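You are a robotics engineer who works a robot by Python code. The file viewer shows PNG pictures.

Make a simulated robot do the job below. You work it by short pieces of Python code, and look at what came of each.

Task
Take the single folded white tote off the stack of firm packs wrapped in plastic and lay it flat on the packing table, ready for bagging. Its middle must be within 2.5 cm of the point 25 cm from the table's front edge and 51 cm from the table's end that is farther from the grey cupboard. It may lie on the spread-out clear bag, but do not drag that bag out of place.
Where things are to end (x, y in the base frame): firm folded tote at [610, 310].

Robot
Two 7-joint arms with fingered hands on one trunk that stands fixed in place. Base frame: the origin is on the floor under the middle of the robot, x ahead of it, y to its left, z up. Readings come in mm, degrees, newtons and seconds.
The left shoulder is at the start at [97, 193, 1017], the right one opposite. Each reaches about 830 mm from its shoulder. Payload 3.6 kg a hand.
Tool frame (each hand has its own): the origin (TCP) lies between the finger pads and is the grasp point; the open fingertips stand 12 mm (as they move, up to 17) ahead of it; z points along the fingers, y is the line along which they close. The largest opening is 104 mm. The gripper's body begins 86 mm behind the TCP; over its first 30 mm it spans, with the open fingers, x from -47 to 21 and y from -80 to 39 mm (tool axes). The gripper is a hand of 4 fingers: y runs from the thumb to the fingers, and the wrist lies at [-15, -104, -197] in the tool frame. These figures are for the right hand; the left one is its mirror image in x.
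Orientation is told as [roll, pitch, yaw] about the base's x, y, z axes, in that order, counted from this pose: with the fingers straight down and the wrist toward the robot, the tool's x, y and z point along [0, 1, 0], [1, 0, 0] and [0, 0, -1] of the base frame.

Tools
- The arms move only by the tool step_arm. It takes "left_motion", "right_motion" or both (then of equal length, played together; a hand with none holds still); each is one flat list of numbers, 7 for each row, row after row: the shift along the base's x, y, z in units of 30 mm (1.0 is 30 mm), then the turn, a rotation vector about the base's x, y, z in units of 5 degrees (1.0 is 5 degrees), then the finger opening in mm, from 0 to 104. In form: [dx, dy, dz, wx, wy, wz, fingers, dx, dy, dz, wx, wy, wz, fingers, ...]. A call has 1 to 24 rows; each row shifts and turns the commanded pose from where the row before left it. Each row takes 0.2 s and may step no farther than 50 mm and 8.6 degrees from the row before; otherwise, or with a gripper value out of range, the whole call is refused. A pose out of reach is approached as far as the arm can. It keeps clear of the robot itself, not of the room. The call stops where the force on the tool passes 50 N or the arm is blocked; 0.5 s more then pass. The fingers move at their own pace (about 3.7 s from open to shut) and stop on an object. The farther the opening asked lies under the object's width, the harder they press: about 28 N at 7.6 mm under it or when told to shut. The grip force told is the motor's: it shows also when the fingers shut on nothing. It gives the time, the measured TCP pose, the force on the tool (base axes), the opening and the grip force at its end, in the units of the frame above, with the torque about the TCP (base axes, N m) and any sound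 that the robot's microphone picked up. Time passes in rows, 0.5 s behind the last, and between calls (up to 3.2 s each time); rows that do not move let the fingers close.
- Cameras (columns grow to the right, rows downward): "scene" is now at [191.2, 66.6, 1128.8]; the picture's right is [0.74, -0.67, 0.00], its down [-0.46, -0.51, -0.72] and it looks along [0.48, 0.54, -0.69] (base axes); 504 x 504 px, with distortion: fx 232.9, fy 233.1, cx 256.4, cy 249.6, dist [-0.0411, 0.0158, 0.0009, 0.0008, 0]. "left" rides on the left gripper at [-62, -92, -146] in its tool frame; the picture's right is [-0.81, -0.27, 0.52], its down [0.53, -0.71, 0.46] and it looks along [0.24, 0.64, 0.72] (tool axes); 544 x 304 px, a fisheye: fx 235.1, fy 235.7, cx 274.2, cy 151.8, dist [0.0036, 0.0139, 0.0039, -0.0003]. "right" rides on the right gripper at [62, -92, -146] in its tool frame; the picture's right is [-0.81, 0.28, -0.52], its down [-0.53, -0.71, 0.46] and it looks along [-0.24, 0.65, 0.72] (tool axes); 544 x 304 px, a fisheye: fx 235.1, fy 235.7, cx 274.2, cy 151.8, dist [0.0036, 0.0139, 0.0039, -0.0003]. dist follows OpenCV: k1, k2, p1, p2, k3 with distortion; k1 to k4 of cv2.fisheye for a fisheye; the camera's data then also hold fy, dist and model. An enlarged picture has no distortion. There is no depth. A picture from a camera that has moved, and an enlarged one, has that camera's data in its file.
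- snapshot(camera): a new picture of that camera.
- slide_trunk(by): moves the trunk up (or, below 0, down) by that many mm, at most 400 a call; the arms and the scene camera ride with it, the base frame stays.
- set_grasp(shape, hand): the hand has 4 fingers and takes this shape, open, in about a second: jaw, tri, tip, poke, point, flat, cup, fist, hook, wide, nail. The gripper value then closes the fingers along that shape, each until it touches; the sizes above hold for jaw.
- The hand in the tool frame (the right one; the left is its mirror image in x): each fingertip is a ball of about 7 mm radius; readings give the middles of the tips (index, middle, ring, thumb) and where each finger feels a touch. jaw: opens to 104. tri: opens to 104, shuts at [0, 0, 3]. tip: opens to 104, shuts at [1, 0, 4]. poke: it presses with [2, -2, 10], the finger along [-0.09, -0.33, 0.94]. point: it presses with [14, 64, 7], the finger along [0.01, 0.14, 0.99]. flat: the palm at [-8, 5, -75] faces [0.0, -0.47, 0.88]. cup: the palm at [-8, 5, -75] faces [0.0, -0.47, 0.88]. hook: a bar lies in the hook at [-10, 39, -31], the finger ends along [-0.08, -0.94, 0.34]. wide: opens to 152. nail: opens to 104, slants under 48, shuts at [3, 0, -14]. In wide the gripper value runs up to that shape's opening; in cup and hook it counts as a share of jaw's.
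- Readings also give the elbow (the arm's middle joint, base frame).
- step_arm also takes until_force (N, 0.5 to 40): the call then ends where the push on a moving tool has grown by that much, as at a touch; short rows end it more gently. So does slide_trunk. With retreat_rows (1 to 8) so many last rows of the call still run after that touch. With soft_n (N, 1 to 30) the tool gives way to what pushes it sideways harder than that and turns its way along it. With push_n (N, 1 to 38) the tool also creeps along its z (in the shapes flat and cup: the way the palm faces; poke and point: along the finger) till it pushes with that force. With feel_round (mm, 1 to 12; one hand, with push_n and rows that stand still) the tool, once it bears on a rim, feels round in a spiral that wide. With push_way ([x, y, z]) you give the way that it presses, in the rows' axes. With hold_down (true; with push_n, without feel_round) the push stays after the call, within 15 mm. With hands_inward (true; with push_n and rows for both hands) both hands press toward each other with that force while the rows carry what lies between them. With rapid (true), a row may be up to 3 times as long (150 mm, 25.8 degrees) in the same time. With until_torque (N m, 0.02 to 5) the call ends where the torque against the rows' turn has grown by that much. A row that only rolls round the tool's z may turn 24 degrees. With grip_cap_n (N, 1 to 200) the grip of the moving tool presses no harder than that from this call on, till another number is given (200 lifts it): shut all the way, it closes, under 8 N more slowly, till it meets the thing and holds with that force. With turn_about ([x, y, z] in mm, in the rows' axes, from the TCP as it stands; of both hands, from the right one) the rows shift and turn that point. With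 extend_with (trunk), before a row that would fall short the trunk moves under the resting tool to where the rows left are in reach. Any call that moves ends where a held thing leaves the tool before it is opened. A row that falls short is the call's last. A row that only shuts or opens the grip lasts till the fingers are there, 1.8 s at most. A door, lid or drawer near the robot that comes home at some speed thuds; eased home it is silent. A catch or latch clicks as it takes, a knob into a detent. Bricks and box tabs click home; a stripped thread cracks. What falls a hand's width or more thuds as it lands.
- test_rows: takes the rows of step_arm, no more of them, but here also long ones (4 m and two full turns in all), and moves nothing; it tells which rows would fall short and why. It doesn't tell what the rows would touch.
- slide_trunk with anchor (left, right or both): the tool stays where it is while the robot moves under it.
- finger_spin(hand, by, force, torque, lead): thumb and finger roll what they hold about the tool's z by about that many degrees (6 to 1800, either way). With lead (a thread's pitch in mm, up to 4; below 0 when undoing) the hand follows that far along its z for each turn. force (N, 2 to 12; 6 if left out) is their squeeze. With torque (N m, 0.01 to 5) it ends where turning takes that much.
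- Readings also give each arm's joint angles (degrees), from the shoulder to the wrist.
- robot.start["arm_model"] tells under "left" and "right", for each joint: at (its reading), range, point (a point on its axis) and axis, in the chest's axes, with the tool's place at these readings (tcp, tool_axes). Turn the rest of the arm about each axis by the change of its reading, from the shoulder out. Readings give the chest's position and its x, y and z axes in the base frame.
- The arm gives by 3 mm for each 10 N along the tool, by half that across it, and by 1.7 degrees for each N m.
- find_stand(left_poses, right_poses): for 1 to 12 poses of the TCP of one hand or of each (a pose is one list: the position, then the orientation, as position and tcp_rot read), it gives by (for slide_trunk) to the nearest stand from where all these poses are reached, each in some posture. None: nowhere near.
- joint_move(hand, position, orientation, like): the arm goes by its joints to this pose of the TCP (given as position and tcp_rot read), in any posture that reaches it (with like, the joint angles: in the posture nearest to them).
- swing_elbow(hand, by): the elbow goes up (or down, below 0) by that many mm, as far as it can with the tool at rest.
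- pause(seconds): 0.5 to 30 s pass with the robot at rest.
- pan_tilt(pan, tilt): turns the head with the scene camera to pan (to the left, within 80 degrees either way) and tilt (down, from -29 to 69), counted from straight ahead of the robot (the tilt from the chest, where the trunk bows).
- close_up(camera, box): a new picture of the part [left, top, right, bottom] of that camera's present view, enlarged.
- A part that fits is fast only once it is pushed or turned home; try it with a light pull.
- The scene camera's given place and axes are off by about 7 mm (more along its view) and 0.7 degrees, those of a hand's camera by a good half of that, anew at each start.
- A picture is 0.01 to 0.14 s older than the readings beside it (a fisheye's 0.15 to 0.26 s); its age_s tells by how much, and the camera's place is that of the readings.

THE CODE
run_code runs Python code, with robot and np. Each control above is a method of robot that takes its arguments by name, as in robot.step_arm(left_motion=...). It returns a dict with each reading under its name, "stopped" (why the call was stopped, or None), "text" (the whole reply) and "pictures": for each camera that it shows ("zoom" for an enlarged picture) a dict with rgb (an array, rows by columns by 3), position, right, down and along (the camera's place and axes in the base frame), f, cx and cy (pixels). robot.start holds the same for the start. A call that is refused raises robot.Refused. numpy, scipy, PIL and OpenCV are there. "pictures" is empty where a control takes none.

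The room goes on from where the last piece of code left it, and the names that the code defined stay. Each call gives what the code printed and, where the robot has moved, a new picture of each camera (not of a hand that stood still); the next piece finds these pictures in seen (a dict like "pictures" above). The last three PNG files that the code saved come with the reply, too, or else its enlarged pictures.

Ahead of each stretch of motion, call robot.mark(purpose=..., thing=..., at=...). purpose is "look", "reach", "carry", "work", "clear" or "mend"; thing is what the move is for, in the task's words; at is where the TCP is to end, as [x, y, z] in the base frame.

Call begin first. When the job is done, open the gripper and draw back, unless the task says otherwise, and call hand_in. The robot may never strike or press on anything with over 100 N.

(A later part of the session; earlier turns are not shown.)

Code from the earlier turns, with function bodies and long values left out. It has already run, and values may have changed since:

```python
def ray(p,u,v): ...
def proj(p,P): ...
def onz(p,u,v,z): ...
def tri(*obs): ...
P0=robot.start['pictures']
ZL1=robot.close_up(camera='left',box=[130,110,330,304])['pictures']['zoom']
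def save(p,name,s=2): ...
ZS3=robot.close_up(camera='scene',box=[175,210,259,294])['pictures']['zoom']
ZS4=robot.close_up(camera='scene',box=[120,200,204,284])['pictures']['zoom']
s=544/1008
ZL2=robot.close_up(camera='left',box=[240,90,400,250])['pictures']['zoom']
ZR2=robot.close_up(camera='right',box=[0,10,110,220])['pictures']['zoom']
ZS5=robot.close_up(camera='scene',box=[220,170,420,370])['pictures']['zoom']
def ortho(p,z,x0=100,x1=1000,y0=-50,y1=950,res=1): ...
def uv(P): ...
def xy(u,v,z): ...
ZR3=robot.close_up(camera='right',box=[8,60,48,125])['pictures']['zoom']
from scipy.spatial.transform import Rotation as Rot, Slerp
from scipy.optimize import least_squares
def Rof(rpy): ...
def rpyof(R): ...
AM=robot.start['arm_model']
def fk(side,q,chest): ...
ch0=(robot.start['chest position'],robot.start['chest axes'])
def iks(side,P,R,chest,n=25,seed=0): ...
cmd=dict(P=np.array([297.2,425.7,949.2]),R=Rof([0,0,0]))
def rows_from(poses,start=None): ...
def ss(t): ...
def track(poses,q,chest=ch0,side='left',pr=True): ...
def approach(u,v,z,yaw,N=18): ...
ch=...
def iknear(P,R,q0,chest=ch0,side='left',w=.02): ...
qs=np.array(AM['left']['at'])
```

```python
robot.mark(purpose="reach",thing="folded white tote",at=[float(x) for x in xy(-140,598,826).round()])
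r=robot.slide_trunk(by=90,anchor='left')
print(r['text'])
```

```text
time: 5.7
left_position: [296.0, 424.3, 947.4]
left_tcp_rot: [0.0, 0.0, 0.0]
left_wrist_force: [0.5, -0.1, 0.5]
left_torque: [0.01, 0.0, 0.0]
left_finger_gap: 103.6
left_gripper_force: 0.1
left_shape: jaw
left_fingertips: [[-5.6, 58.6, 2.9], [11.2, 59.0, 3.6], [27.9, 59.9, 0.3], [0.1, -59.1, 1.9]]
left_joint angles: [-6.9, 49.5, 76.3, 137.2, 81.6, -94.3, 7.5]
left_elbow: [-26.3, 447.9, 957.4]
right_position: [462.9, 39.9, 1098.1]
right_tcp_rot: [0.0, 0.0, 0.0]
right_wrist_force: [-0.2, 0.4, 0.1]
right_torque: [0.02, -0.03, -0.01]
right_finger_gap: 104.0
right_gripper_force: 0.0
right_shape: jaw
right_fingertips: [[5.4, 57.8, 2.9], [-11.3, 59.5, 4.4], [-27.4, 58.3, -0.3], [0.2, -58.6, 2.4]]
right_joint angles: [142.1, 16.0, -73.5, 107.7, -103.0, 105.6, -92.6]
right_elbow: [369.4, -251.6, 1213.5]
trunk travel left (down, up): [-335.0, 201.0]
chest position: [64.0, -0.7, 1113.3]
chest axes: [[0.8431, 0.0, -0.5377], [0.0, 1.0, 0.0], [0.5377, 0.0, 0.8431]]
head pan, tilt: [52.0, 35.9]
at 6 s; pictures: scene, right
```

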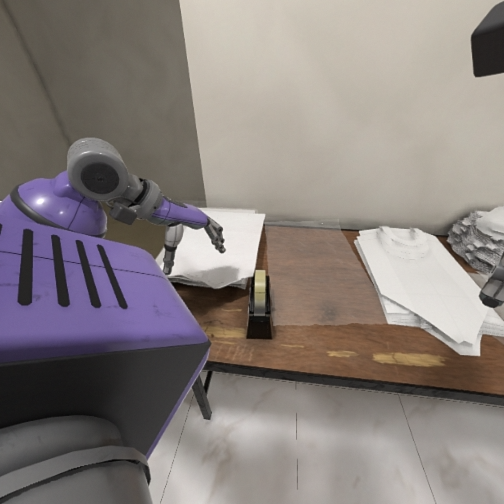

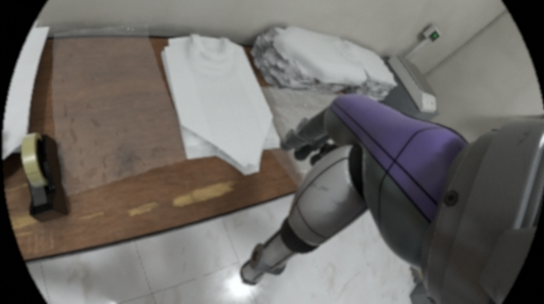

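```python
S3=seen['scene'];RR3=seen['right']
ch1=(r['chest position'],r['chest axes']);q1=r['left_joint angles']
cmd=dict(P=np.array(r['left_position']),R=Rof(r['left_tcp_rot']))
def approach(u,v,z,yaw,N=18,y0=.3,pit=-65):
    Pg=xy(u,v,z);ps=[]
    for i in range(1,N+1):
        t=i/N;a=ss(t)
        P=cmd['P']+(Pg-cmd['P'])*a
        ps.append((P,Rof([0,pit*ss(t*1.05),yaw*ss((t-y0)/(1-y0))]),44))
    return ps
def chain(ps,yaw,cp,cz,u0=-135):
    ch=[ps[i] for i in (3,6,8,10,12,14,17)]
    ch+=[(xy(u0,598,826),Rof([0,-65,yaw]),44),(xy(u0,580,cz),Rof([0,cp,yaw]),44),(xy(-60,565,cz),Rof([0,cp,yaw]),44),(xy(40,540,cz),Rof([0,cp,yaw]),44),(xy(180,500,cz-30),Rof([0,cp,yaw+3]),44),(xy(190,495,840),Rof([0,-80,yaw+3]),44),(xy(190,495,778),Rof([0,-58,yaw+3]),44),(xy(190,430,778),Rof([0,-58,yaw+3]),44),(xy(178,400,850),Rof([0,-58,yaw+3]),44)]
    return ch
for yaw,y0,cp,cz in [(38,.2,-90,950),(38,.2,-108,950),(45,.1,-90,950),(45,.1,-108,950),(48,0,-100,950)]:
    ch=chain(approach(-135,530,835,yaw,y0=y0),yaw,cp,cz)
    print(yaw,cp,cz,robot.test_rows(left_motion=rows_from(ch))['text'].split('\n')[0])
track(chain(approach(-135,530,835,45,y0=.1),45,-100,950),q1,ch1)
ZS6=robot.close_up(camera='scene',box=[220,190,420,390])['pictures']['zoom']; save(ZS6,'a.png')
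ZR6=robot.close_up(camera='right',box=[70,70,190,190])['pictures']['zoom']; save(ZR6,'b.png')
ZS7=robot.close_up(camera='scene',box=[150,185,290,325])['pictures']['zoom']; save(ZS7,'c.png')
```

```text
38 -90 950 every row is in reach
38 -108 950 every row is in reach
45 -90 950 left hand would fall short: row 2, 3, 4, 5, 6, 11, 12, 13, 14, 15, 16 (row 2: joint 4 at its end (1 is at the shoulder); short by 4.0 mm and 3.0 degrees; another posture of the arm reaches the last pose; with extend_with the robot looks for a place from which the rows are in reach)
45 -108 950 left hand would fall short: row 2, 3, 4, 5, 6, 11, 12, 13, 14, 15, 16 (row 2: joint 4 at its end (1 is at the shoulder); short by 4.0 mm and 3.0 degrees; another posture of the arm reaches the last pose; with extend_with the robot looks for a place from which the rows are in reach)
48 -100 950 left hand would fall short: row 2, 3, 4, 5, 6, 7, 8, 9, 11, 12, 13, 14, 15, 16 (row 2: joint 4 at its end (1 is at the shoulder); short by 16.0 mm and 12.0 degrees; another posture of the arm reaches the last pose; with extend_with the robot looks for a place from which the rows are in reach)
[-96. 512. 933.] [-0. -9.  2.] [ -5.  38.  76. 140.  78. -87.   1.] err 0.0 el [-326.  250.  918.] wr [-198.  424. 1112.]
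[-106.  516.  910.] [ -0. -24.  11.] [ -1.  18.  74. 144.  70. -74. -10.] err 2.5 el [-274.  170.  859.] wr [-218.  382. 1048.]
[-113.  520.  891.] [  0. -35.  19.] [  3.   1.  73. 144.  67. -62. -23.] err 6.0 el [-205.  114.  827.] wr [-221.  353.  990.]
[-120.  523.  873.] [ -0. -46.  27.] [  6. -14.  69. 143.  67. -46. -38.] err 0.0 el [-131.   67.  820.] wr [-200.  324.  935.]
[-127.  526.  856.] [ -0. -55.  35.] [  7. -23.  64. 138.  80. -30. -61.] err 0.0 el [-93.  40. 830.] wr [-181.  311.  882.]
[-132.  528.  843.] [ -0. -62.  41.] [   1.  -23.   54.  133.  117.  -14. -102.] err 0.1 el [-107.   23.  841.] wr [-163.  307.  843.]
[-135.  530.  835.] [  0. -65.  45.] [   1.  -23.   50.  129.  154.  -12. -142.] err 0.1 el [-106.   22.  842.] wr [-150.  307.  824.]
[-135.  598.  826.] [  0. -65.  45.] [   9.  -12.   50.  121.  154.   -7. -142.] err 0.0 el [-123.   87.  811.] wr [-150.  375.  815.]
[-135.  580.  950.] [-180.  -80. -135.] [  23.  -15.   61.  117.  163.  -41. -154.] err 0.0 el [-65. 128. 796.] wr [-150.  404.  813.]
[-60. 565. 950.] [-180.  -80. -135.] [  24.  -23.   52.  120.  162.  -41. -164.] err 0.0 el [-25. 104. 807.] wr [-75. 389. 813.]
[ 40. 540. 950.] [-180.  -80. -135.] [  21.  -23.   37.  120.  161.  -42. -172.] err 31.0 el [-30.  91. 810.] wr [-13. 380. 813.]
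[180. 500. 920.] [-180.  -80. -132.] [  22.  -23.   24.  113.  151.  -44. -172.] err 93.3 el [-20.  94. 811.] wr [ 63. 371. 796.]
[190. 495. 840.] [  0. -80.  48.] [  14.  -23.   17.  116.  154.  -24. -172.] err 101.3 el [-46.  65. 818.] wr [ 62. 332. 791.]
[190. 495. 778.] [  0. -58.  48.] [ 19. -13. -13. 104.  71.  57. -91.] err 0.0 el [-52. 108. 802.] wr [186. 272. 794.]
[190. 430. 778.] [  0. -58.  48.] [ 12. -15. -21. 106.  64.  63. -89.] err 0.0 el [-69.  72. 814.] wr [187. 207. 794.]
[178. 400. 850.] [  0. -58.  48.] [   6.  -19.  -28.  121.   63.   60. -101.] err 0.0 el [-76.  36. 832.] wr [175. 177. 866.]
at 6 s; pictures: scene, a.png, b.png, c.png
```

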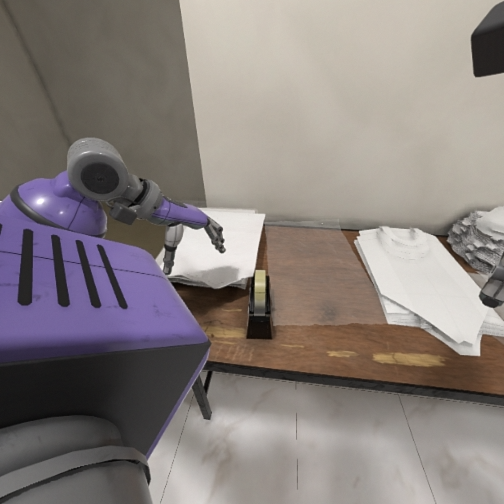

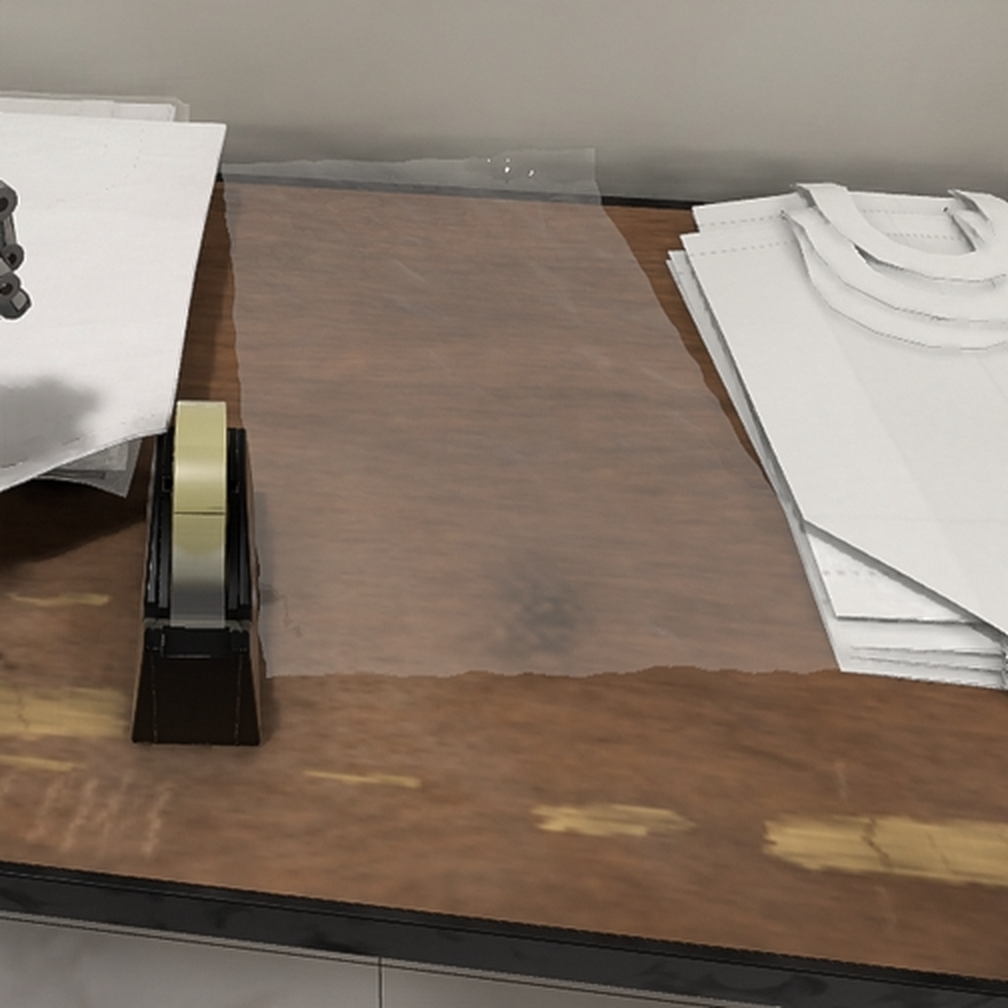

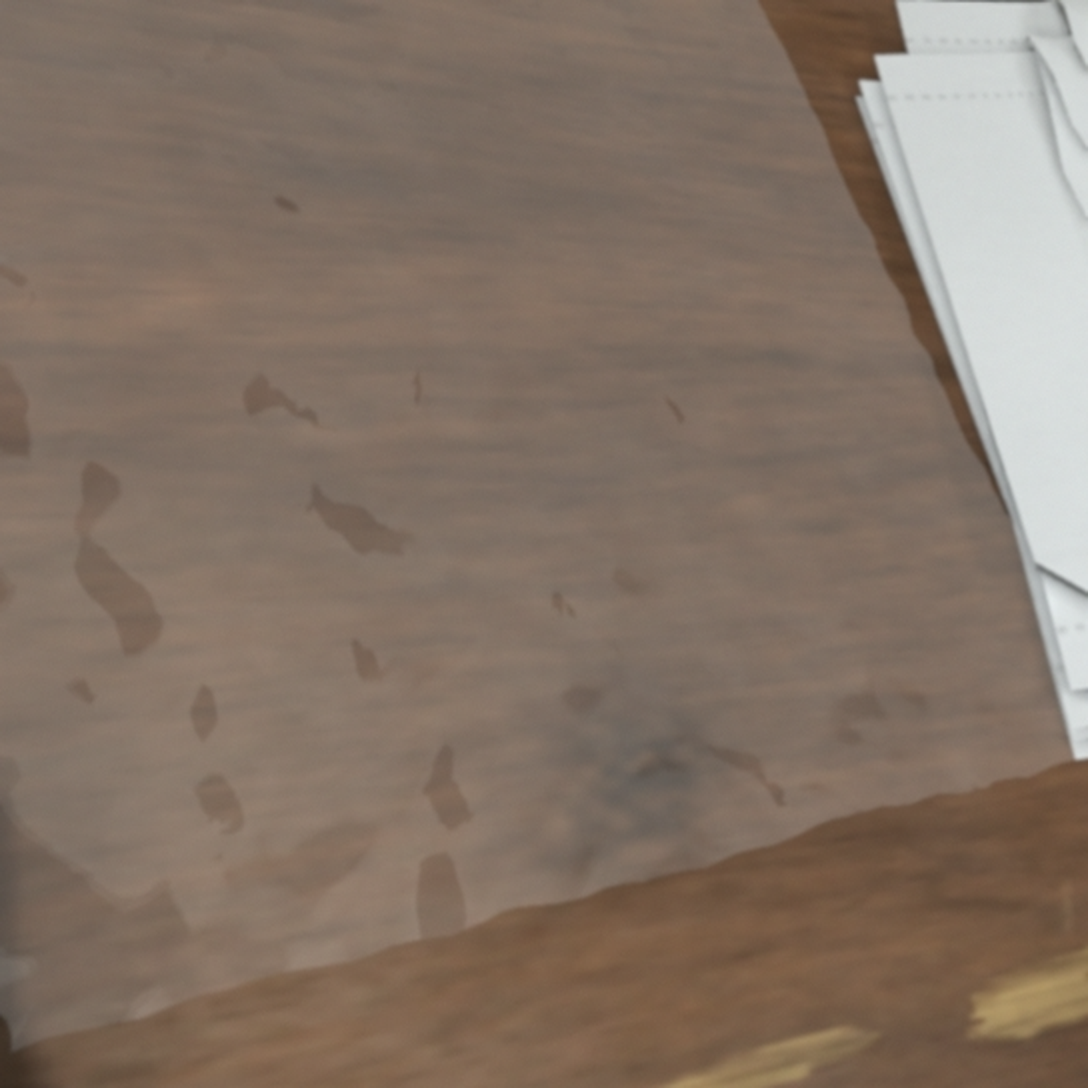

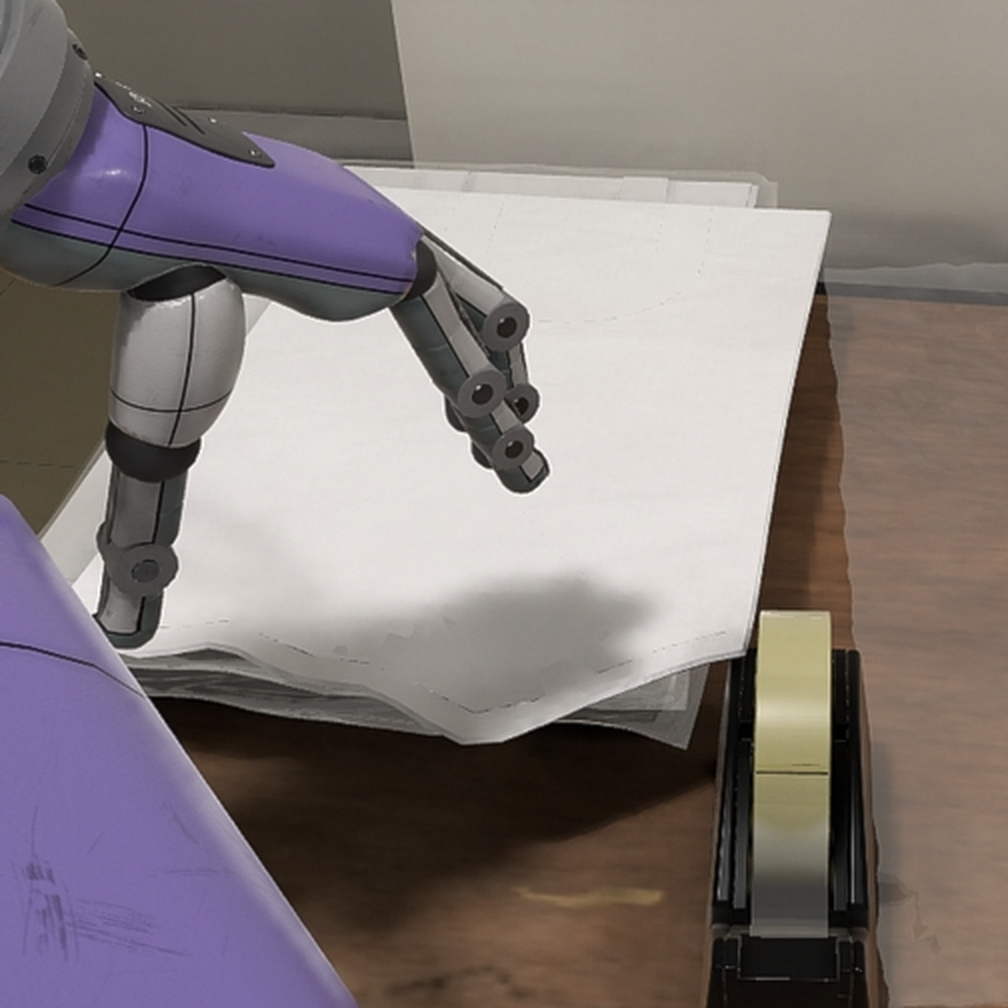

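```python
qs=np.array(q1)
for (u,v,z,pit,yaw,like) in [(-142,520,865,-60,40,[-25,15,40,135,85,35,-55]),(-142,520,865,-60,40,[-15,0,45,135,70,15,-45])]:
    qg,e=iknear(xy(u,v,z),Rof([0,pit,yaw]),like,ch1);print(qg.round(1),e)
    for t in np.linspace(0,1,11):
        q=qs+(qg-qs)*t;p,R,pts=fk('left',q,ch1)
        print(round(t,1),uv(p).round(),rpyof(R).round(),'thumb',uv(p+R@[0,-60,2]).round(),'idx',uv(p+R@[-6,60,2]).round(),'cam',uv(p+R@[-62,-92,-146]).round(),'el',uv(pts[3]).round(),'wr',uv(pts[5]).round())
    track(chain(approach(-135,530,835,40),40,-100,950)[7:],qg,ch1)
```

```text
[-31.4   9.4  31.3 137.8  91.6  31.6 -58.5] 0.004205607108468671
0.0 [-91. 509. 948.] [-0.  0.  0.] thumb [-133.  467.  946.] idx [-44. 547. 946.] cam [-112.  400. 1094.] el [-337.  296.  958.] wr [-175.  446. 1146.]
0.1 [-62. 512. 930.] [-3. -7. -5.] thumb [-108.  474.  921.] idx [-12. 545. 936.] cam [-111.  399. 1067.] el [-339.  275.  948.] wr [-176.  449. 1113.]
0.2 [-38. 514. 918.] [ -4. -15.  -9.] thumb [-84. 480. 900.] idx [ 13. 543. 932.] cam [-110.  396. 1039.] el [-340.  252.  940.] wr [-177.  447. 1080.]
0.3 [-19. 516. 910.] [ -5. -24. -10.] thumb [-63. 484. 884.] idx [ 30. 543. 932.] cam [-108.  392. 1011.] el [-340.  229.  934.] wr [-179.  441. 1047.]
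0.4 [ -7. 520. 905.] [ -5. -32.  -8.] thumb [-47. 490. 871.] idx [ 38. 546. 936.] cam [-105.  386.  984.] el [-340.  204.  930.] wr [-180.  430. 1015.]
0.5 [ -5. 525. 902.] [ -5. -40.  -5.] thumb [-39. 496. 862.] idx [ 35. 551. 940.] cam [-100.  379.  959.] el [-338.  179.  928.] wr [-182.  416.  985.]
0.6 [-13. 532. 900.] [ -4. -47.   1.] thumb [-40. 503. 855.] idx [ 21. 558. 943.] cam [-96. 372. 935.] el [-336.  154.  928.] wr [-183.  398.  957.]
0.7 [-31. 537. 896.] [ -4. -53.   9.] thumb [-51. 509. 847.] idx [ -4. 564. 943.] cam [-92. 365. 914.] el [-332.  128.  929.] wr [-183.  377.  932.]
0.8 [-60. 539. 889.] [ -4. -57.  19.] thumb [-73. 511. 838.] idx [-39. 567. 938.] cam [-90. 358. 894.] el [-326.  103.  933.] wr [-182.  353.  909.]
0.9 [-98. 534. 879.] [ -3. -59.  30.] thumb [-105.  506.  826.] idx [-83. 564. 929.] cam [-91. 351. 876.] el [-320.   78.  939.] wr [-180.  327.  890.]
1.0 [-142.  520.  865.] [ -0. -60.  40.] thumb [-144.  492.  812.] idx [-133.  551.  916.] cam [-95. 343. 858.] el [-311.   54.  946.] wr [-176.  299.  873.]
[-135.  598.  826.] [ -0. -65.  40.] [-16.  19.  28. 119.  84.  35. -51.] err 0.0 el [-303.  132.  892.] wr [-169.  377.  815.]
[-135.  580.  950.] [-180.  -80. -140.] [-14.  26.  26. 116.  59.  64. -33.] err 0.0 el [-310.  169.  893.] wr [-165.  406.  813.]
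[-60. 565. 950.] [-180.  -80. -140.] [ -5.  22.  16. 120.  55.  61. -44.] err 0.0 el [-274.  171.  858.] wr [-90. 391. 813.]
[ 40. 540. 950.] [-180.  -80. -140.] [  7.  14.   3. 121.  48.  57. -56.] err 0.0 el [-205.  172.  817.] wr [ 10. 366. 813.]
[180. 500. 920.] [-180.  -80. -137.] [ 23.  -1. -13. 103.  35.  63. -66.] err 0.0 el [-85. 168. 790.] wr [159. 324. 783.]
[190. 495. 840.] [  0. -80.  43.] [ 19. -10. -11. 102.  45.  56. -70.] err 0.0 el [-68. 117. 799.] wr [168. 283. 772.]
[190. 495. 778.] [ -0. -58.  43.] [ 15. -22.  -4. 107.  60.  40. -85.] err 0.0 el [-34.  67. 819.] wr [167. 273. 794.]
[190. 430. 778.] [ -0. -58.  43.] [  6. -23. -14. 109.  54.  48. -82.] err 0.0 el [-58.  31. 835.] wr [167. 208. 794.]
[178. 400. 850.] [ -0. -58.  43.] [ -0. -23. -24. 124.  58.  48. -96.] err 0.0 el [-77.   6. 851.] wr [155. 178. 866.]
[-16.4 -10.3  43.6 137.9  72.3   5.3 -46.9] 0.010638467390931687
0.0 [-91. 509. 948.] [-0.  0.  0.] thumb [-133.  467.  946.] idx [-44. 547. 946.] cam [-112.  400. 1094.] el [-337.  296.  958.] wr [-175.  446. 1146.]
0.1 [-76. 515. 930.] [-2. -7. -2.] thumb [-120.  474.  921.] idx [-29. 552. 936.] cam [-117.  400. 1067.] el [-335.  269.  939.] wr [-185.  445. 1113.]
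0.2 [-65. 521. 916.] [ -4. -14.  -2.] thumb [-107.  482.  900.] idx [-18. 557. 929.] cam [-121.  398. 1039.] el [-331.  240.  922.] wr [-193.  440. 1080.]
0.3 [-57. 527. 905.] [ -5. -21.  -1.] thumb [-96. 488. 881.] idx [-13. 562. 926.] cam [-123.  393. 1011.] el [-324.  211.  908.] wr [-200.  432. 1048.]
0.4 [-54. 533. 896.] [ -5. -29.   2.] thumb [-89. 495. 866.] idx [-13. 568. 924.] cam [-123.  388.  984.] el [-314.  181.  897.] wr [-204.  420. 1017.]
0.5 [-56. 538. 890.] [ -5. -36.   5.] thumb [-86. 501. 853.] idx [-19. 572. 924.] cam [-121.  381.  958.] el [-302.  150.  888.] wr [-206.  404.  988.]
0.6 [-63. 542. 885.] [ -4. -42.  10.] thumb [-87. 506. 843.] idx [-32. 575. 924.] cam [-117.  373.  934.] el [-288.  120.  881.] wr [-206.  387.  960.]
0.7 [-76. 543. 880.] [ -3. -48.  16.] thumb [-94. 509. 834.] idx [-50. 576. 924.] cam [-112.  366.  912.] el [-272.   91.  878.] wr [-202.  367.  934.]
0.8 [-94. 540. 876.] [ -2. -53.  23.] thumb [-106.  508.  826.] idx [-74. 573. 922.] cam [-106.  358.  892.] el [-252.   63.  877.] wr [-196.  345.  911.]
0.9 [-116.  533.  871.] [ -1. -57.  31.] thumb [-123.  503.  819.] idx [-102.  565.  920.] cam [-100.  350.  874.] el [-232.   36.  878.] wr [-188.  322.  890.]
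1.0 [-142.  520.  865.] [ -0. -60.  40.] thumb [-144.  492.  812.] idx [-133.  551.  916.] cam [-95. 343. 858.] el [-208.   12.  882.] wr [-176.  299.  873.]
[-135.  598.  826.] [ -0. -65.  40.] [ -7.   5.  37. 119.  65.  18. -40.] err 0.0 el [-238.   98.  850.] wr [-169.  377.  815.]
[-135.  580.  950.] [-180.  -80. -140.] [ -7.  15.  33. 116.  46.  53. -23.] err 0.0 el [-266.  138.  857.] wr [-165.  406.  813.]
[-60. 565. 950.] [-180.  -80. -140.] [ -0.   9.  24. 120.  42.  50. -33.] err 0.0 el [-224.  135.  831.] wr [-90. 391. 813.]
[ 40. 540. 950.] [-180.  -80. -140.] [  9.   1.  11. 121.  34.  48. -44.] err 0.0 el [-158.  130.  806.] wr [ 10. 366. 813.]
[180. 500. 920.] [-180.  -80. -137.] [ 22. -12.  -4. 103.  22.  58. -54.] err 0.0 el [-53. 127. 797.] wr [159. 324. 783.]
[190. 495. 840.] [  0. -80.  43.] [ 17. -21.  -2. 102.  29.  49. -58.] err 0.0 el [-32.  78. 815.] wr [168. 283. 772.]
[190. 495. 778.] [ -0. -58.  43.] [ 15. -23.  -4. 107.  59.  40. -84.] err 0.0 el [-32.  65. 820.] wr [167. 273. 794.]
[190. 430. 778.] [ -0. -58.  43.] [  6. -23. -14. 109.  54.  48. -82.] err 0.0 el [-58.  31. 835.] wr [167. 208. 794.]
[178. 400. 850.] [ -0. -58.  43.] [ -0. -23. -24. 124.  58.  48. -96.] err 0.0 el [-77.   6. 851.] wr [155. 178. 866.]
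at 6 s; pictures: none, as the robot has not moved
```

```python
Pp=xy(-142,520,862)
qg,e=iknear(Pp,Rof([0,-60,40]),[-25,2,36,138,84,22,-53],ch1);print(qg,e)
robot.mark(purpose="reach",thing="folded white tote",at=[float(x) for x in xy(-137,598,826).round()])
r=robot.joint_move(hand='left',position=[float(x) for x in Pp],orientation=[0,-60,40],like=[float(x) for x in qg])
print(r['text'])
```

```text
[-25.42479307   0.7112785   35.54436109 137.30770115  86.793197    20.62231843 -57.23976755] 0.00430538145823301
time: 8.8
left_position: [267.2, 467.6, 861.9]
left_tcp_rot: [-0.1, -60.1, 40.1]
left_wrist_force: [-0.2, 0.1, 0.5]
left_torque: [0.01, -0.01, 0.02]
left_finger_gap: 103.7
left_gripper_force: 0.0
left_shape: jaw
left_fingertips: [[-5.6, 58.6, 2.9], [11.2, 59.0, 3.6], [27.9, 59.9, 0.3], [0.1, -59.1, 1.9]]
left_joint angles: [-26.9, 2.6, 34.1, 137.2, 87.0, 23.5, -56.9]
left_elbow: [-173.7, 227.6, 921.5]
right_position: [463.0, 40.0, 1098.1]
right_tcp_rot: [0.0, 0.0, 0.0]
right_wrist_force: [-0.4, 0.2, 0.1]
right_torque: [-0.03, 0.01, 0.01]
right_finger_gap: 104.0
right_gripper_force: 0.0
right_shape: jaw
right_fingertips: [[5.4, 57.8, 2.9], [-11.3, 59.5, 4.4], [-27.4, 58.3, -0.3], [0.2, -58.6, 2.4]]
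right_joint angles: [142.0, 16.0, -73.6, 107.7, -103.1, 105.6, -92.5]
right_elbow: [369.4, -251.6, 1213.5]
trunk travel left (down, up): [-335.0, 201.0]
chest position: [64.3, 0.2, 1113.2]
chest axes: [[0.8435, 0.0, -0.5371], [0.0, 1.0, -0.0001], [0.5371, 0.0001, 0.8435]]
head pan, tilt: [52.0, 35.9]
at 9 s; pictures: scene, left
```

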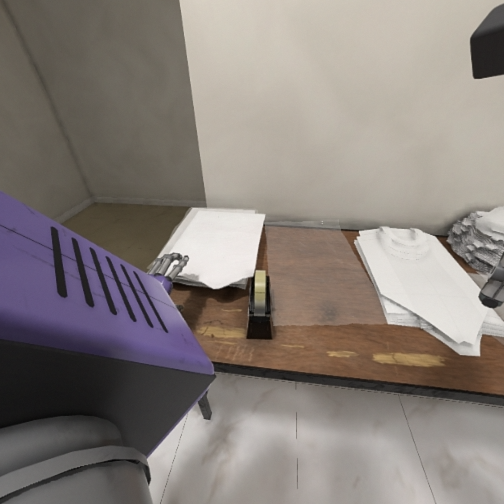

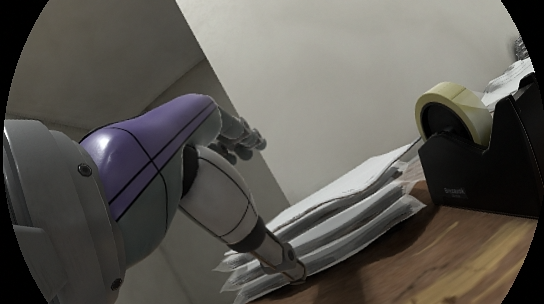

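```python
L8=seen['left'];S8=seen['scene']
ZL8=robot.close_up(camera='left',box=[250,130,430,304])['pictures']['zoom']; save(ZL8,'a.png')
ZL9=robot.close_up(camera='left',box=[270,160,380,270])['pictures']['zoom']; save(ZL9,'b.png')
ZS8=robot.close_up(camera='scene',box=[140,180,280,320])['pictures']['zoom']; save(ZS8,'c.png')
print(uv(ZL8['position']))
```

```text
[-94.3 342.  854.2]
at 9 s; pictures: a.png, b.png, c.png
```

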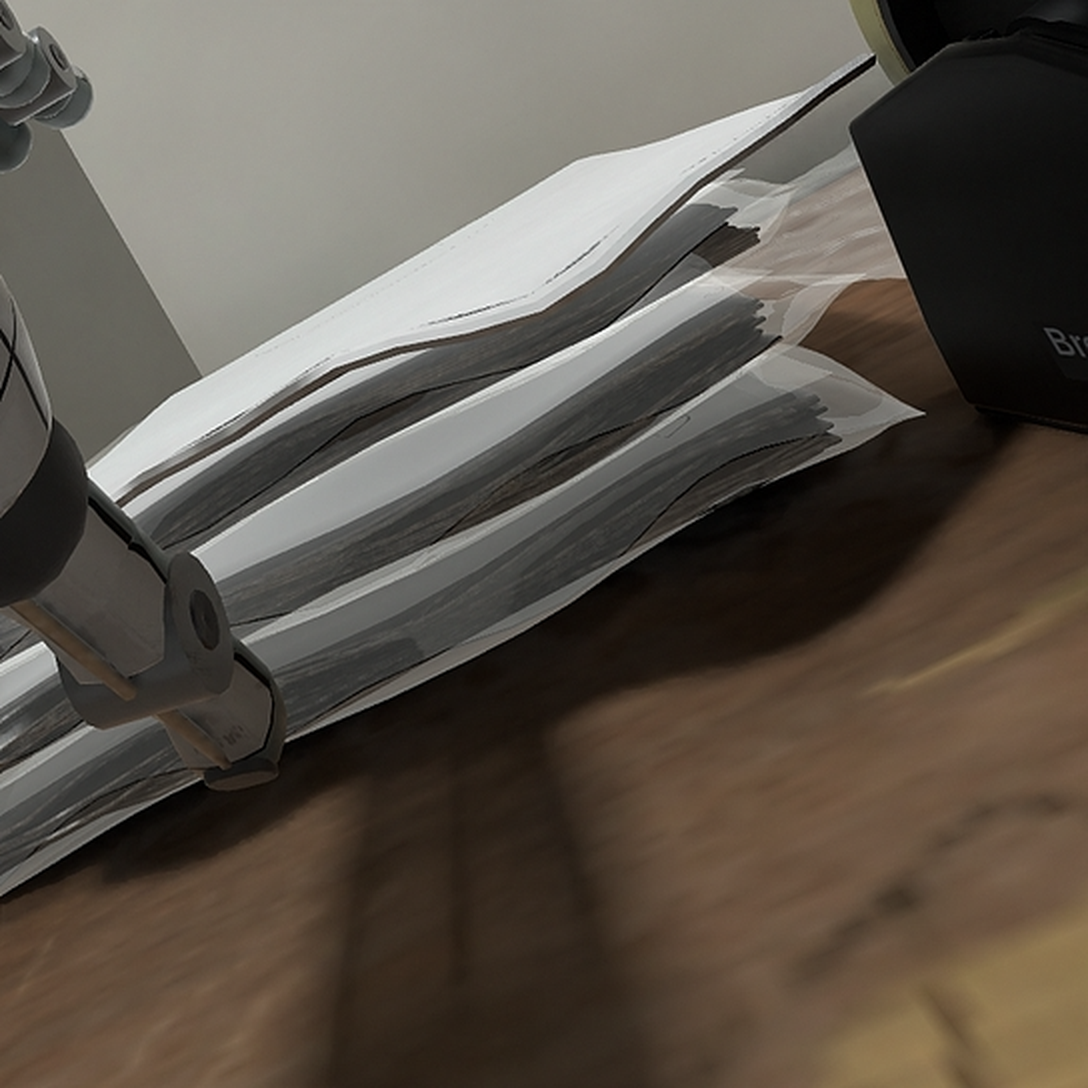

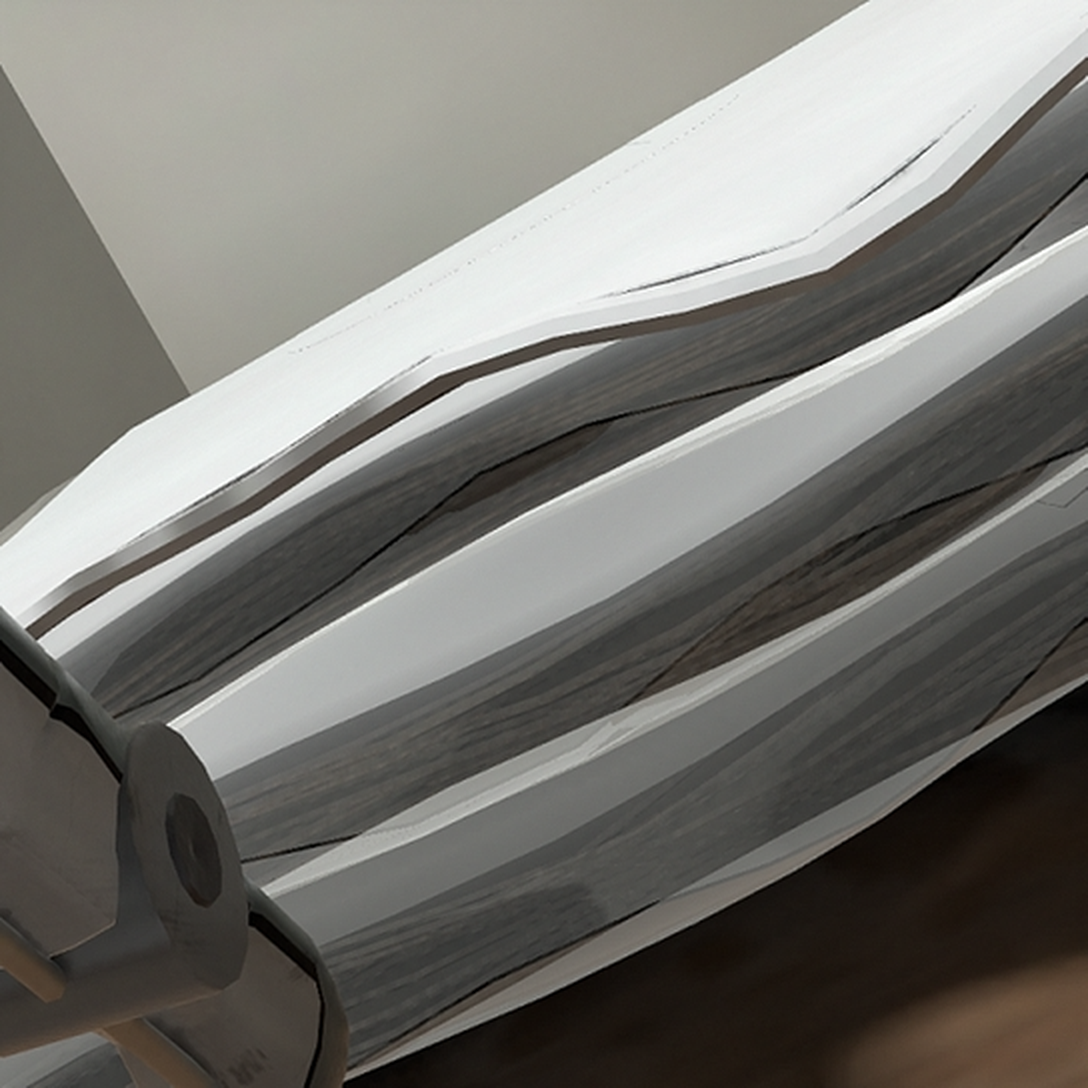

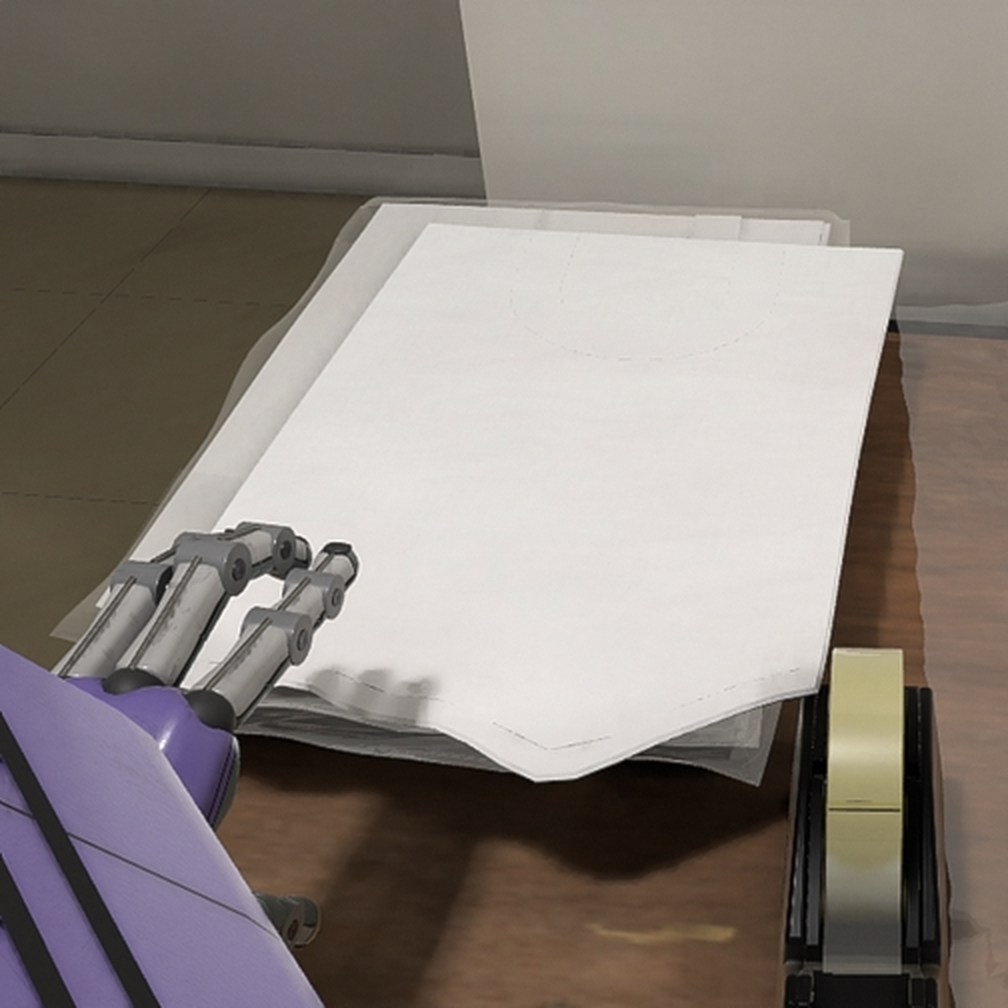

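```python
h=.5
OBS={
'FR':[('s',ZS3,848,502,h),('l',ZL2,337,350,h),('l',ZL8,872,56,h),('s',ZS8,816,692,h),('s',ZS7,744,654,h)],
'tip1':[('s',ZS3,315,653,h),('l',ZL2,393,757,h),('l',ZL9,826,270,h),('s',ZS8,535,780,h)],
'tip2':[('s',ZS3,390,648,h),('l',ZL2,403,692,h),('l',ZL9,946,190,h),('s',ZS8,574,778,h)],
'BR':[('s',ZS5,206,123,h),('r',ZR3,207,521,h),('s',ZS8,903,251,h),('l',ZL8,579,163,h),('s',ZS6,226,125,h)],
'BL':[('s',ZS8,427,224,h),('l',ZL9,131,431,h)],
'FL':[('s',ZS4,224,565,h),('l',ZL1,555,924,s)],
'plasticFR':[('s',ZS3,750,708,h),('l',ZL8,925,414,h),('s',ZS8,758,785,h)],
'stackFL':[('s',ZS4,190,492,h),('l',ZL1,457,958,s),('s',ZS8,96,605,h)],
'dFL':[('s',ZS5,86,751,h),('l',ZL2,934,573,h),('s',ZS6,132,742,h)],
'dFR':[('s',ZS5,232,754,h),('r',ZR2,201,622,h),('s',ZS6,260,745,h)],
'scrL':[('s',ZS5,282,785,h),('l',ZL2,1029,288,h),('r',ZR2,236,626,h),('s',ZS6,304,773,h)],
'scrR':[('s',ZS5,411,795,h),('l',ZL2,1063,117,h),('r',ZR2,303,611,h),('s',ZS6,419,782,h)],
'scr2':[('s',ZS3,697,962,h),('l',ZL2,576,600,h),('s',ZS8,735,934,h)],
'tL':[('s',ZS5,133,488,h),('l',ZL2,602,291,h),('s',ZS8,829,809,h)],
'tR':[('s',ZS5,190,489,h),('l',ZL2,619,204,h),('s',ZS8,901,811,h)],
'cL':[('s',ZS5,126,610,h),('l',ZL2,852,350,h),('r',ZR2,57,612,h)],
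'cR':[('s',ZS5,188,611,h),('l',ZL2,867,253,h),('r',ZR2,118,600,h)],
'pileF':[('s',ZS5,886,678,h),('s',ZS6,841,670,h),('r',ZR6,1075,759,h),('l',P0['left'],375.5,35.5,1)],
'pileF2':[('s',ZS5,876,618,h),('s',ZS6,836,615,h),('r',ZR6,1071,690,h)],
'pileF3':[('s',ZS5,841,517,h),('s',ZS6,804,519,h),('r',ZR6,1036,562,h)],
'pileB':[('s',ZS5,696,241,h),('s',ZS6,680,235,h),('r',ZR6,875,56,h),('r',ZR3,891,824,h)],
'pileB2':[('s',ZS5,682,269,h),('s',ZS6,667,261,h),('r',ZR6,856,97,h)],
}
def corr(p,d):
    B=np.array([p['right'],p['down'],p['along']]).T
    B2=B@Rot.from_rotvec(np.radians(d[3:])).as_matrix()
    q=dict(p);q['position']=p['position']+B@d[:3];q['right'],q['down'],q['along']=B2.T;return q
def BA(OBS):
    names=list(OBS);X0=[tri(*[(p,u*k,v*k) for c,p,u,v,k in OBS[n]])[0] for n in names]
    ci=dict(s=0,l=6,r=12);sig=np.r_[4,4,6,.45,.45,.45,2.5,2.5,3.5,.3,.3,.3,2.5,2.5,3.5,.3,.3,.3]
    def f(x):
        res=[x[:18]/sig]
        for i,n in enumerate(names):
            X=x[18+3*i:21+3*i]
            for c,p,u,v,k in OBS[n]:
                e=proj(corr(p,x[ci[c]:ci[c]+6]),X)[0]-np.array([u*k,v*k])+(.25 if k!=1 else 0)
                res.append(e/np.hypot(p['f']*.0015,.6))
        return np.concatenate(res)
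    s_=least_squares(f,np.r_[np.zeros(18),np.ravel(X0)],loss='soft_l1');x=s_.x
    print('cost',s_.cost,len(s_.fun));D={c:x[i:i+6] for c,i in ci.items()};print({c:d.round(2) for c,d in D.items()})
    return D,{n:x[18+3*i:21+3*i] for i,n in enumerate(names)}
D,PT=BA(OBS)
for n,X in PT.items(): print(n,uv(X))
def C(p,c): return corr(p,D[c])
print('pack1',uv(tri((C(ZS3,'s'),350,332.5),(C(ZL8,'l'),843/2,440/2))[0]),'pack2',uv(tri((C(ZS3,'s'),350,290),(C(ZL8,'l'),778/2,337/2))[0]))
# edge profile: intersect ZL9 rays with the top-view outline from ZL1/ZS8
from scipy.interpolate import interp1d
edgeS=[(247,700),(290,690),(330,703),(370,720),(410,727),(440,731),(470,746),(500,765),(535,780)]
edgeS4=[(515,613),(575,624),(620,648),(670,666),(730,676),(790,681),(830,698),(875,722),(920,750),(972,771)]
pl=np.array(edgeS4)/2;pl=interp1d(np.arange(len(pl)),pl,axis=0)(np.linspace(0,len(pl)-1,200))
for pt in [(70,595),(160,552),(250,502),(345,432),(440,377),(555,336),(690,308)]:
    best=min([tri((C(ZL9,'l'),pt[0]/2,pt[1]/2),(C(ZS4,'s'),*q)) for q in pl],key=lambda a:a[1][0]);print(pt,uv(best[0]),best[1])
```

```text
cost 13.004582473058967 166
{'s': array([  3.63,  -0.35, -16.56,  -0.34,   0.3 ,   0.04]), 'l': array([ 1.27,  0.57,  3.36,  0.03,  0.36, -0.05]), 'r': array([-0.92, -2.2 ,  1.38,  0.1 , -0.27,  0.31])}
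FR [ 12.9 597.1 831.1]
tip1 [-78.  547.  825.5]
tip2 [-64.4 549.4 826.2]
BR [ 13.8 948.3 826.3]
BL [-246.1  945.2  827.3]
FL [-245.5  587.2  829.7]
plasticFR [-13.9 620.1 755.8]
stackFL [-278.   625.4  819.2]
dFL [ 12.6 469.9 749.2]
dFR [ 72.7 474.5 751.1]
scrL [ 94.1 465.3 746.1]
scrR [146.8 466.9 746.2]
scr2 [-12.7 553.6 746.5]
tL [ 26.2 525.4 847.7]
tR [ 49.1 529.  846.4]
cL [ 29.9 479.7 824.9]
cR [ 53.5 482.2 824.6]
pileF [362.5 554.9 744.7]
pileF2 [366.  583.4 753.1]
pileF3 [363.  638.  766.9]
pileB [363.3 935.3 762. ]
pileB2 [354.6 923.3 746.5]
pack1 [-28.1 635.5 753.4] pack2 [-26.6 632.6 780.7]
(70, 595) [-168.4  575.3  830.8] [0.1, 0.1]
(160, 552) [-154.7  569.1  830.7] [0.0, 0.0]
(250, 502) [-141.6  563.9  831.2] [0.1, 0.1]
(345, 432) [-128.1  559.9  833.1] [0.1, 0.1]
(440, 377) [-116.4  559.6  833.2] [0.1, 0.1]
(555, 336) [-103.7  555.2  831.6] [0.1, 0.1]
(690, 308) [-90.7 550.5 828.1] [0.1, 0.1]
at 9 s; pictures: none, as the robot has not moved
```

```python
cmd=dict(P=Pp.copy(),R=Rof([0,-60,40]))
def go(ps,**kw):
    r=robot.step_arm(left_motion=rows_from(ps),**kw)
    if r['stopped'] is None: cmd.update(P=ps[-1][0].copy(),R=ps[-1][1].copy())
    else: cmd.update(P=np.array(r['left_position']),R=Rof(r['left_tcp_rot']))
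    print('\n'.join(l for l in r['text'].split('\n') if not l.startswith(('right','chest axes','head'))));print('stopped',r['stopped'],'uv',uv(r['left_position']))
    return r
ps=[];N=14
for i in range(1,N+1):
    t=i/N;a=ss(t*1.7)
    ps.append((xy(-142+6*t,520+86*t,862-32*a),Rof([0,-60-6*a,40]),32))
after=[(xy(-136,590,940),Rof([0,-100,40]),32),(xy(-60,575,940),Rof([0,-100,40]),32),(xy(40,545,940),Rof([0,-100,40]),32),(xy(190,505,910),Rof([0,-100,40]),32),(xy(192,500,830),Rof([0,-80,40]),32),(xy(192,500,770),Rof([0,-58,40]),32),(xy(186,430,770),Rof([0,-58,40]),32)]
t_=robot.test_rows(left_motion=rows_from(ps+after))['text'];print(t_)
if t_.startswith('every row'):
    robot.mark(purpose="reach",thing="folded white tote",at=[float(x) for x in ps[-1][0].round()])
    r=go(ps,until_force=4)
```

```text
every row is in reach
left fingertips at the last pose, as now bent (base frame): [[464.0, 189.0, 818.0], [454.0, 203.0, 818.0], [441.0, 214.0, 821.0], [412.0, 153.0, 719.0]]
time: 12.9
left_position: [332.0, 524.1, 829.9]
left_tcp_rot: [0.4, -65.9, 39.6]
left_wrist_force: [0.6, -0.2, -0.1]
left_torque: [-0.02, 0.01, -0.02]
left_finger_gap: 32.7
left_gripper_force: 0.1
left_shape: jaw
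left_fingertips: [[-5.8, 22.7, 4.0], [11.5, 22.3, 2.9], [27.1, 24.2, 0.5], [0.8, -23.9, 2.7]]
left_joint angles: [-13.8, 16.8, 30.0, 118.7, 80.6, 31.5, -49.2]
left_elbow: [-115.2, 298.4, 881.5]
left joints allow a turn about the tool's z of: [100.0, -60.0]
trunk travel left (down, up): [-335.0, 201.0]
chest position: [64.3, 0.3, 1113.6]
stopped None uv [-135.8  605.4  829.9]
at 13 s; pictures: scene, left
```

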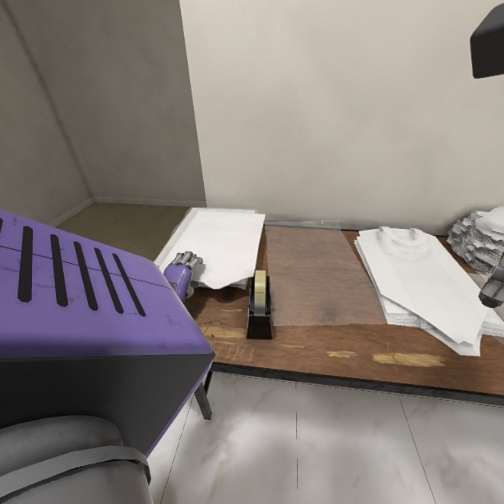

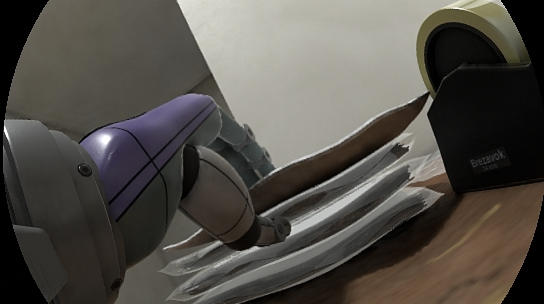

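```python
ZL10=robot.close_up(camera='left',box=[215,140,345,270])['pictures']['zoom']; save(ZL10,'a.png')
ZL11=robot.close_up(camera='left',box=[300,80,460,240])['pictures']['zoom']; save(ZL11,'b.png')
ZS10=robot.close_up(camera='scene',box=[140,180,280,320])['pictures']['zoom']; save(ZS10,'c.png')
print(proj(C(ZL11,'l'),[PT['FR'],PT['tip1'],PT['tip2'],PT['plasticFR']])*2)
print(proj(C(ZL10,'l'),[cmd['P'],cmd['P']+cmd['R']@[.8,-23.9,2.7],cmd['P']+cmd['R']@[-5.8,22.7,4]])*2)
```

```text
[[815.92704904 118.74593618]
 [207.96424407 453.25557755]
 [327.0991972  378.47725552]
 [937.97442513 743.99850763]]
[[481.18504305 423.48325932]
 [559.76944767 648.42758449]
 [485.38995026 238.50329235]]
at 13 s; pictures: a.png, b.png, c.png
```

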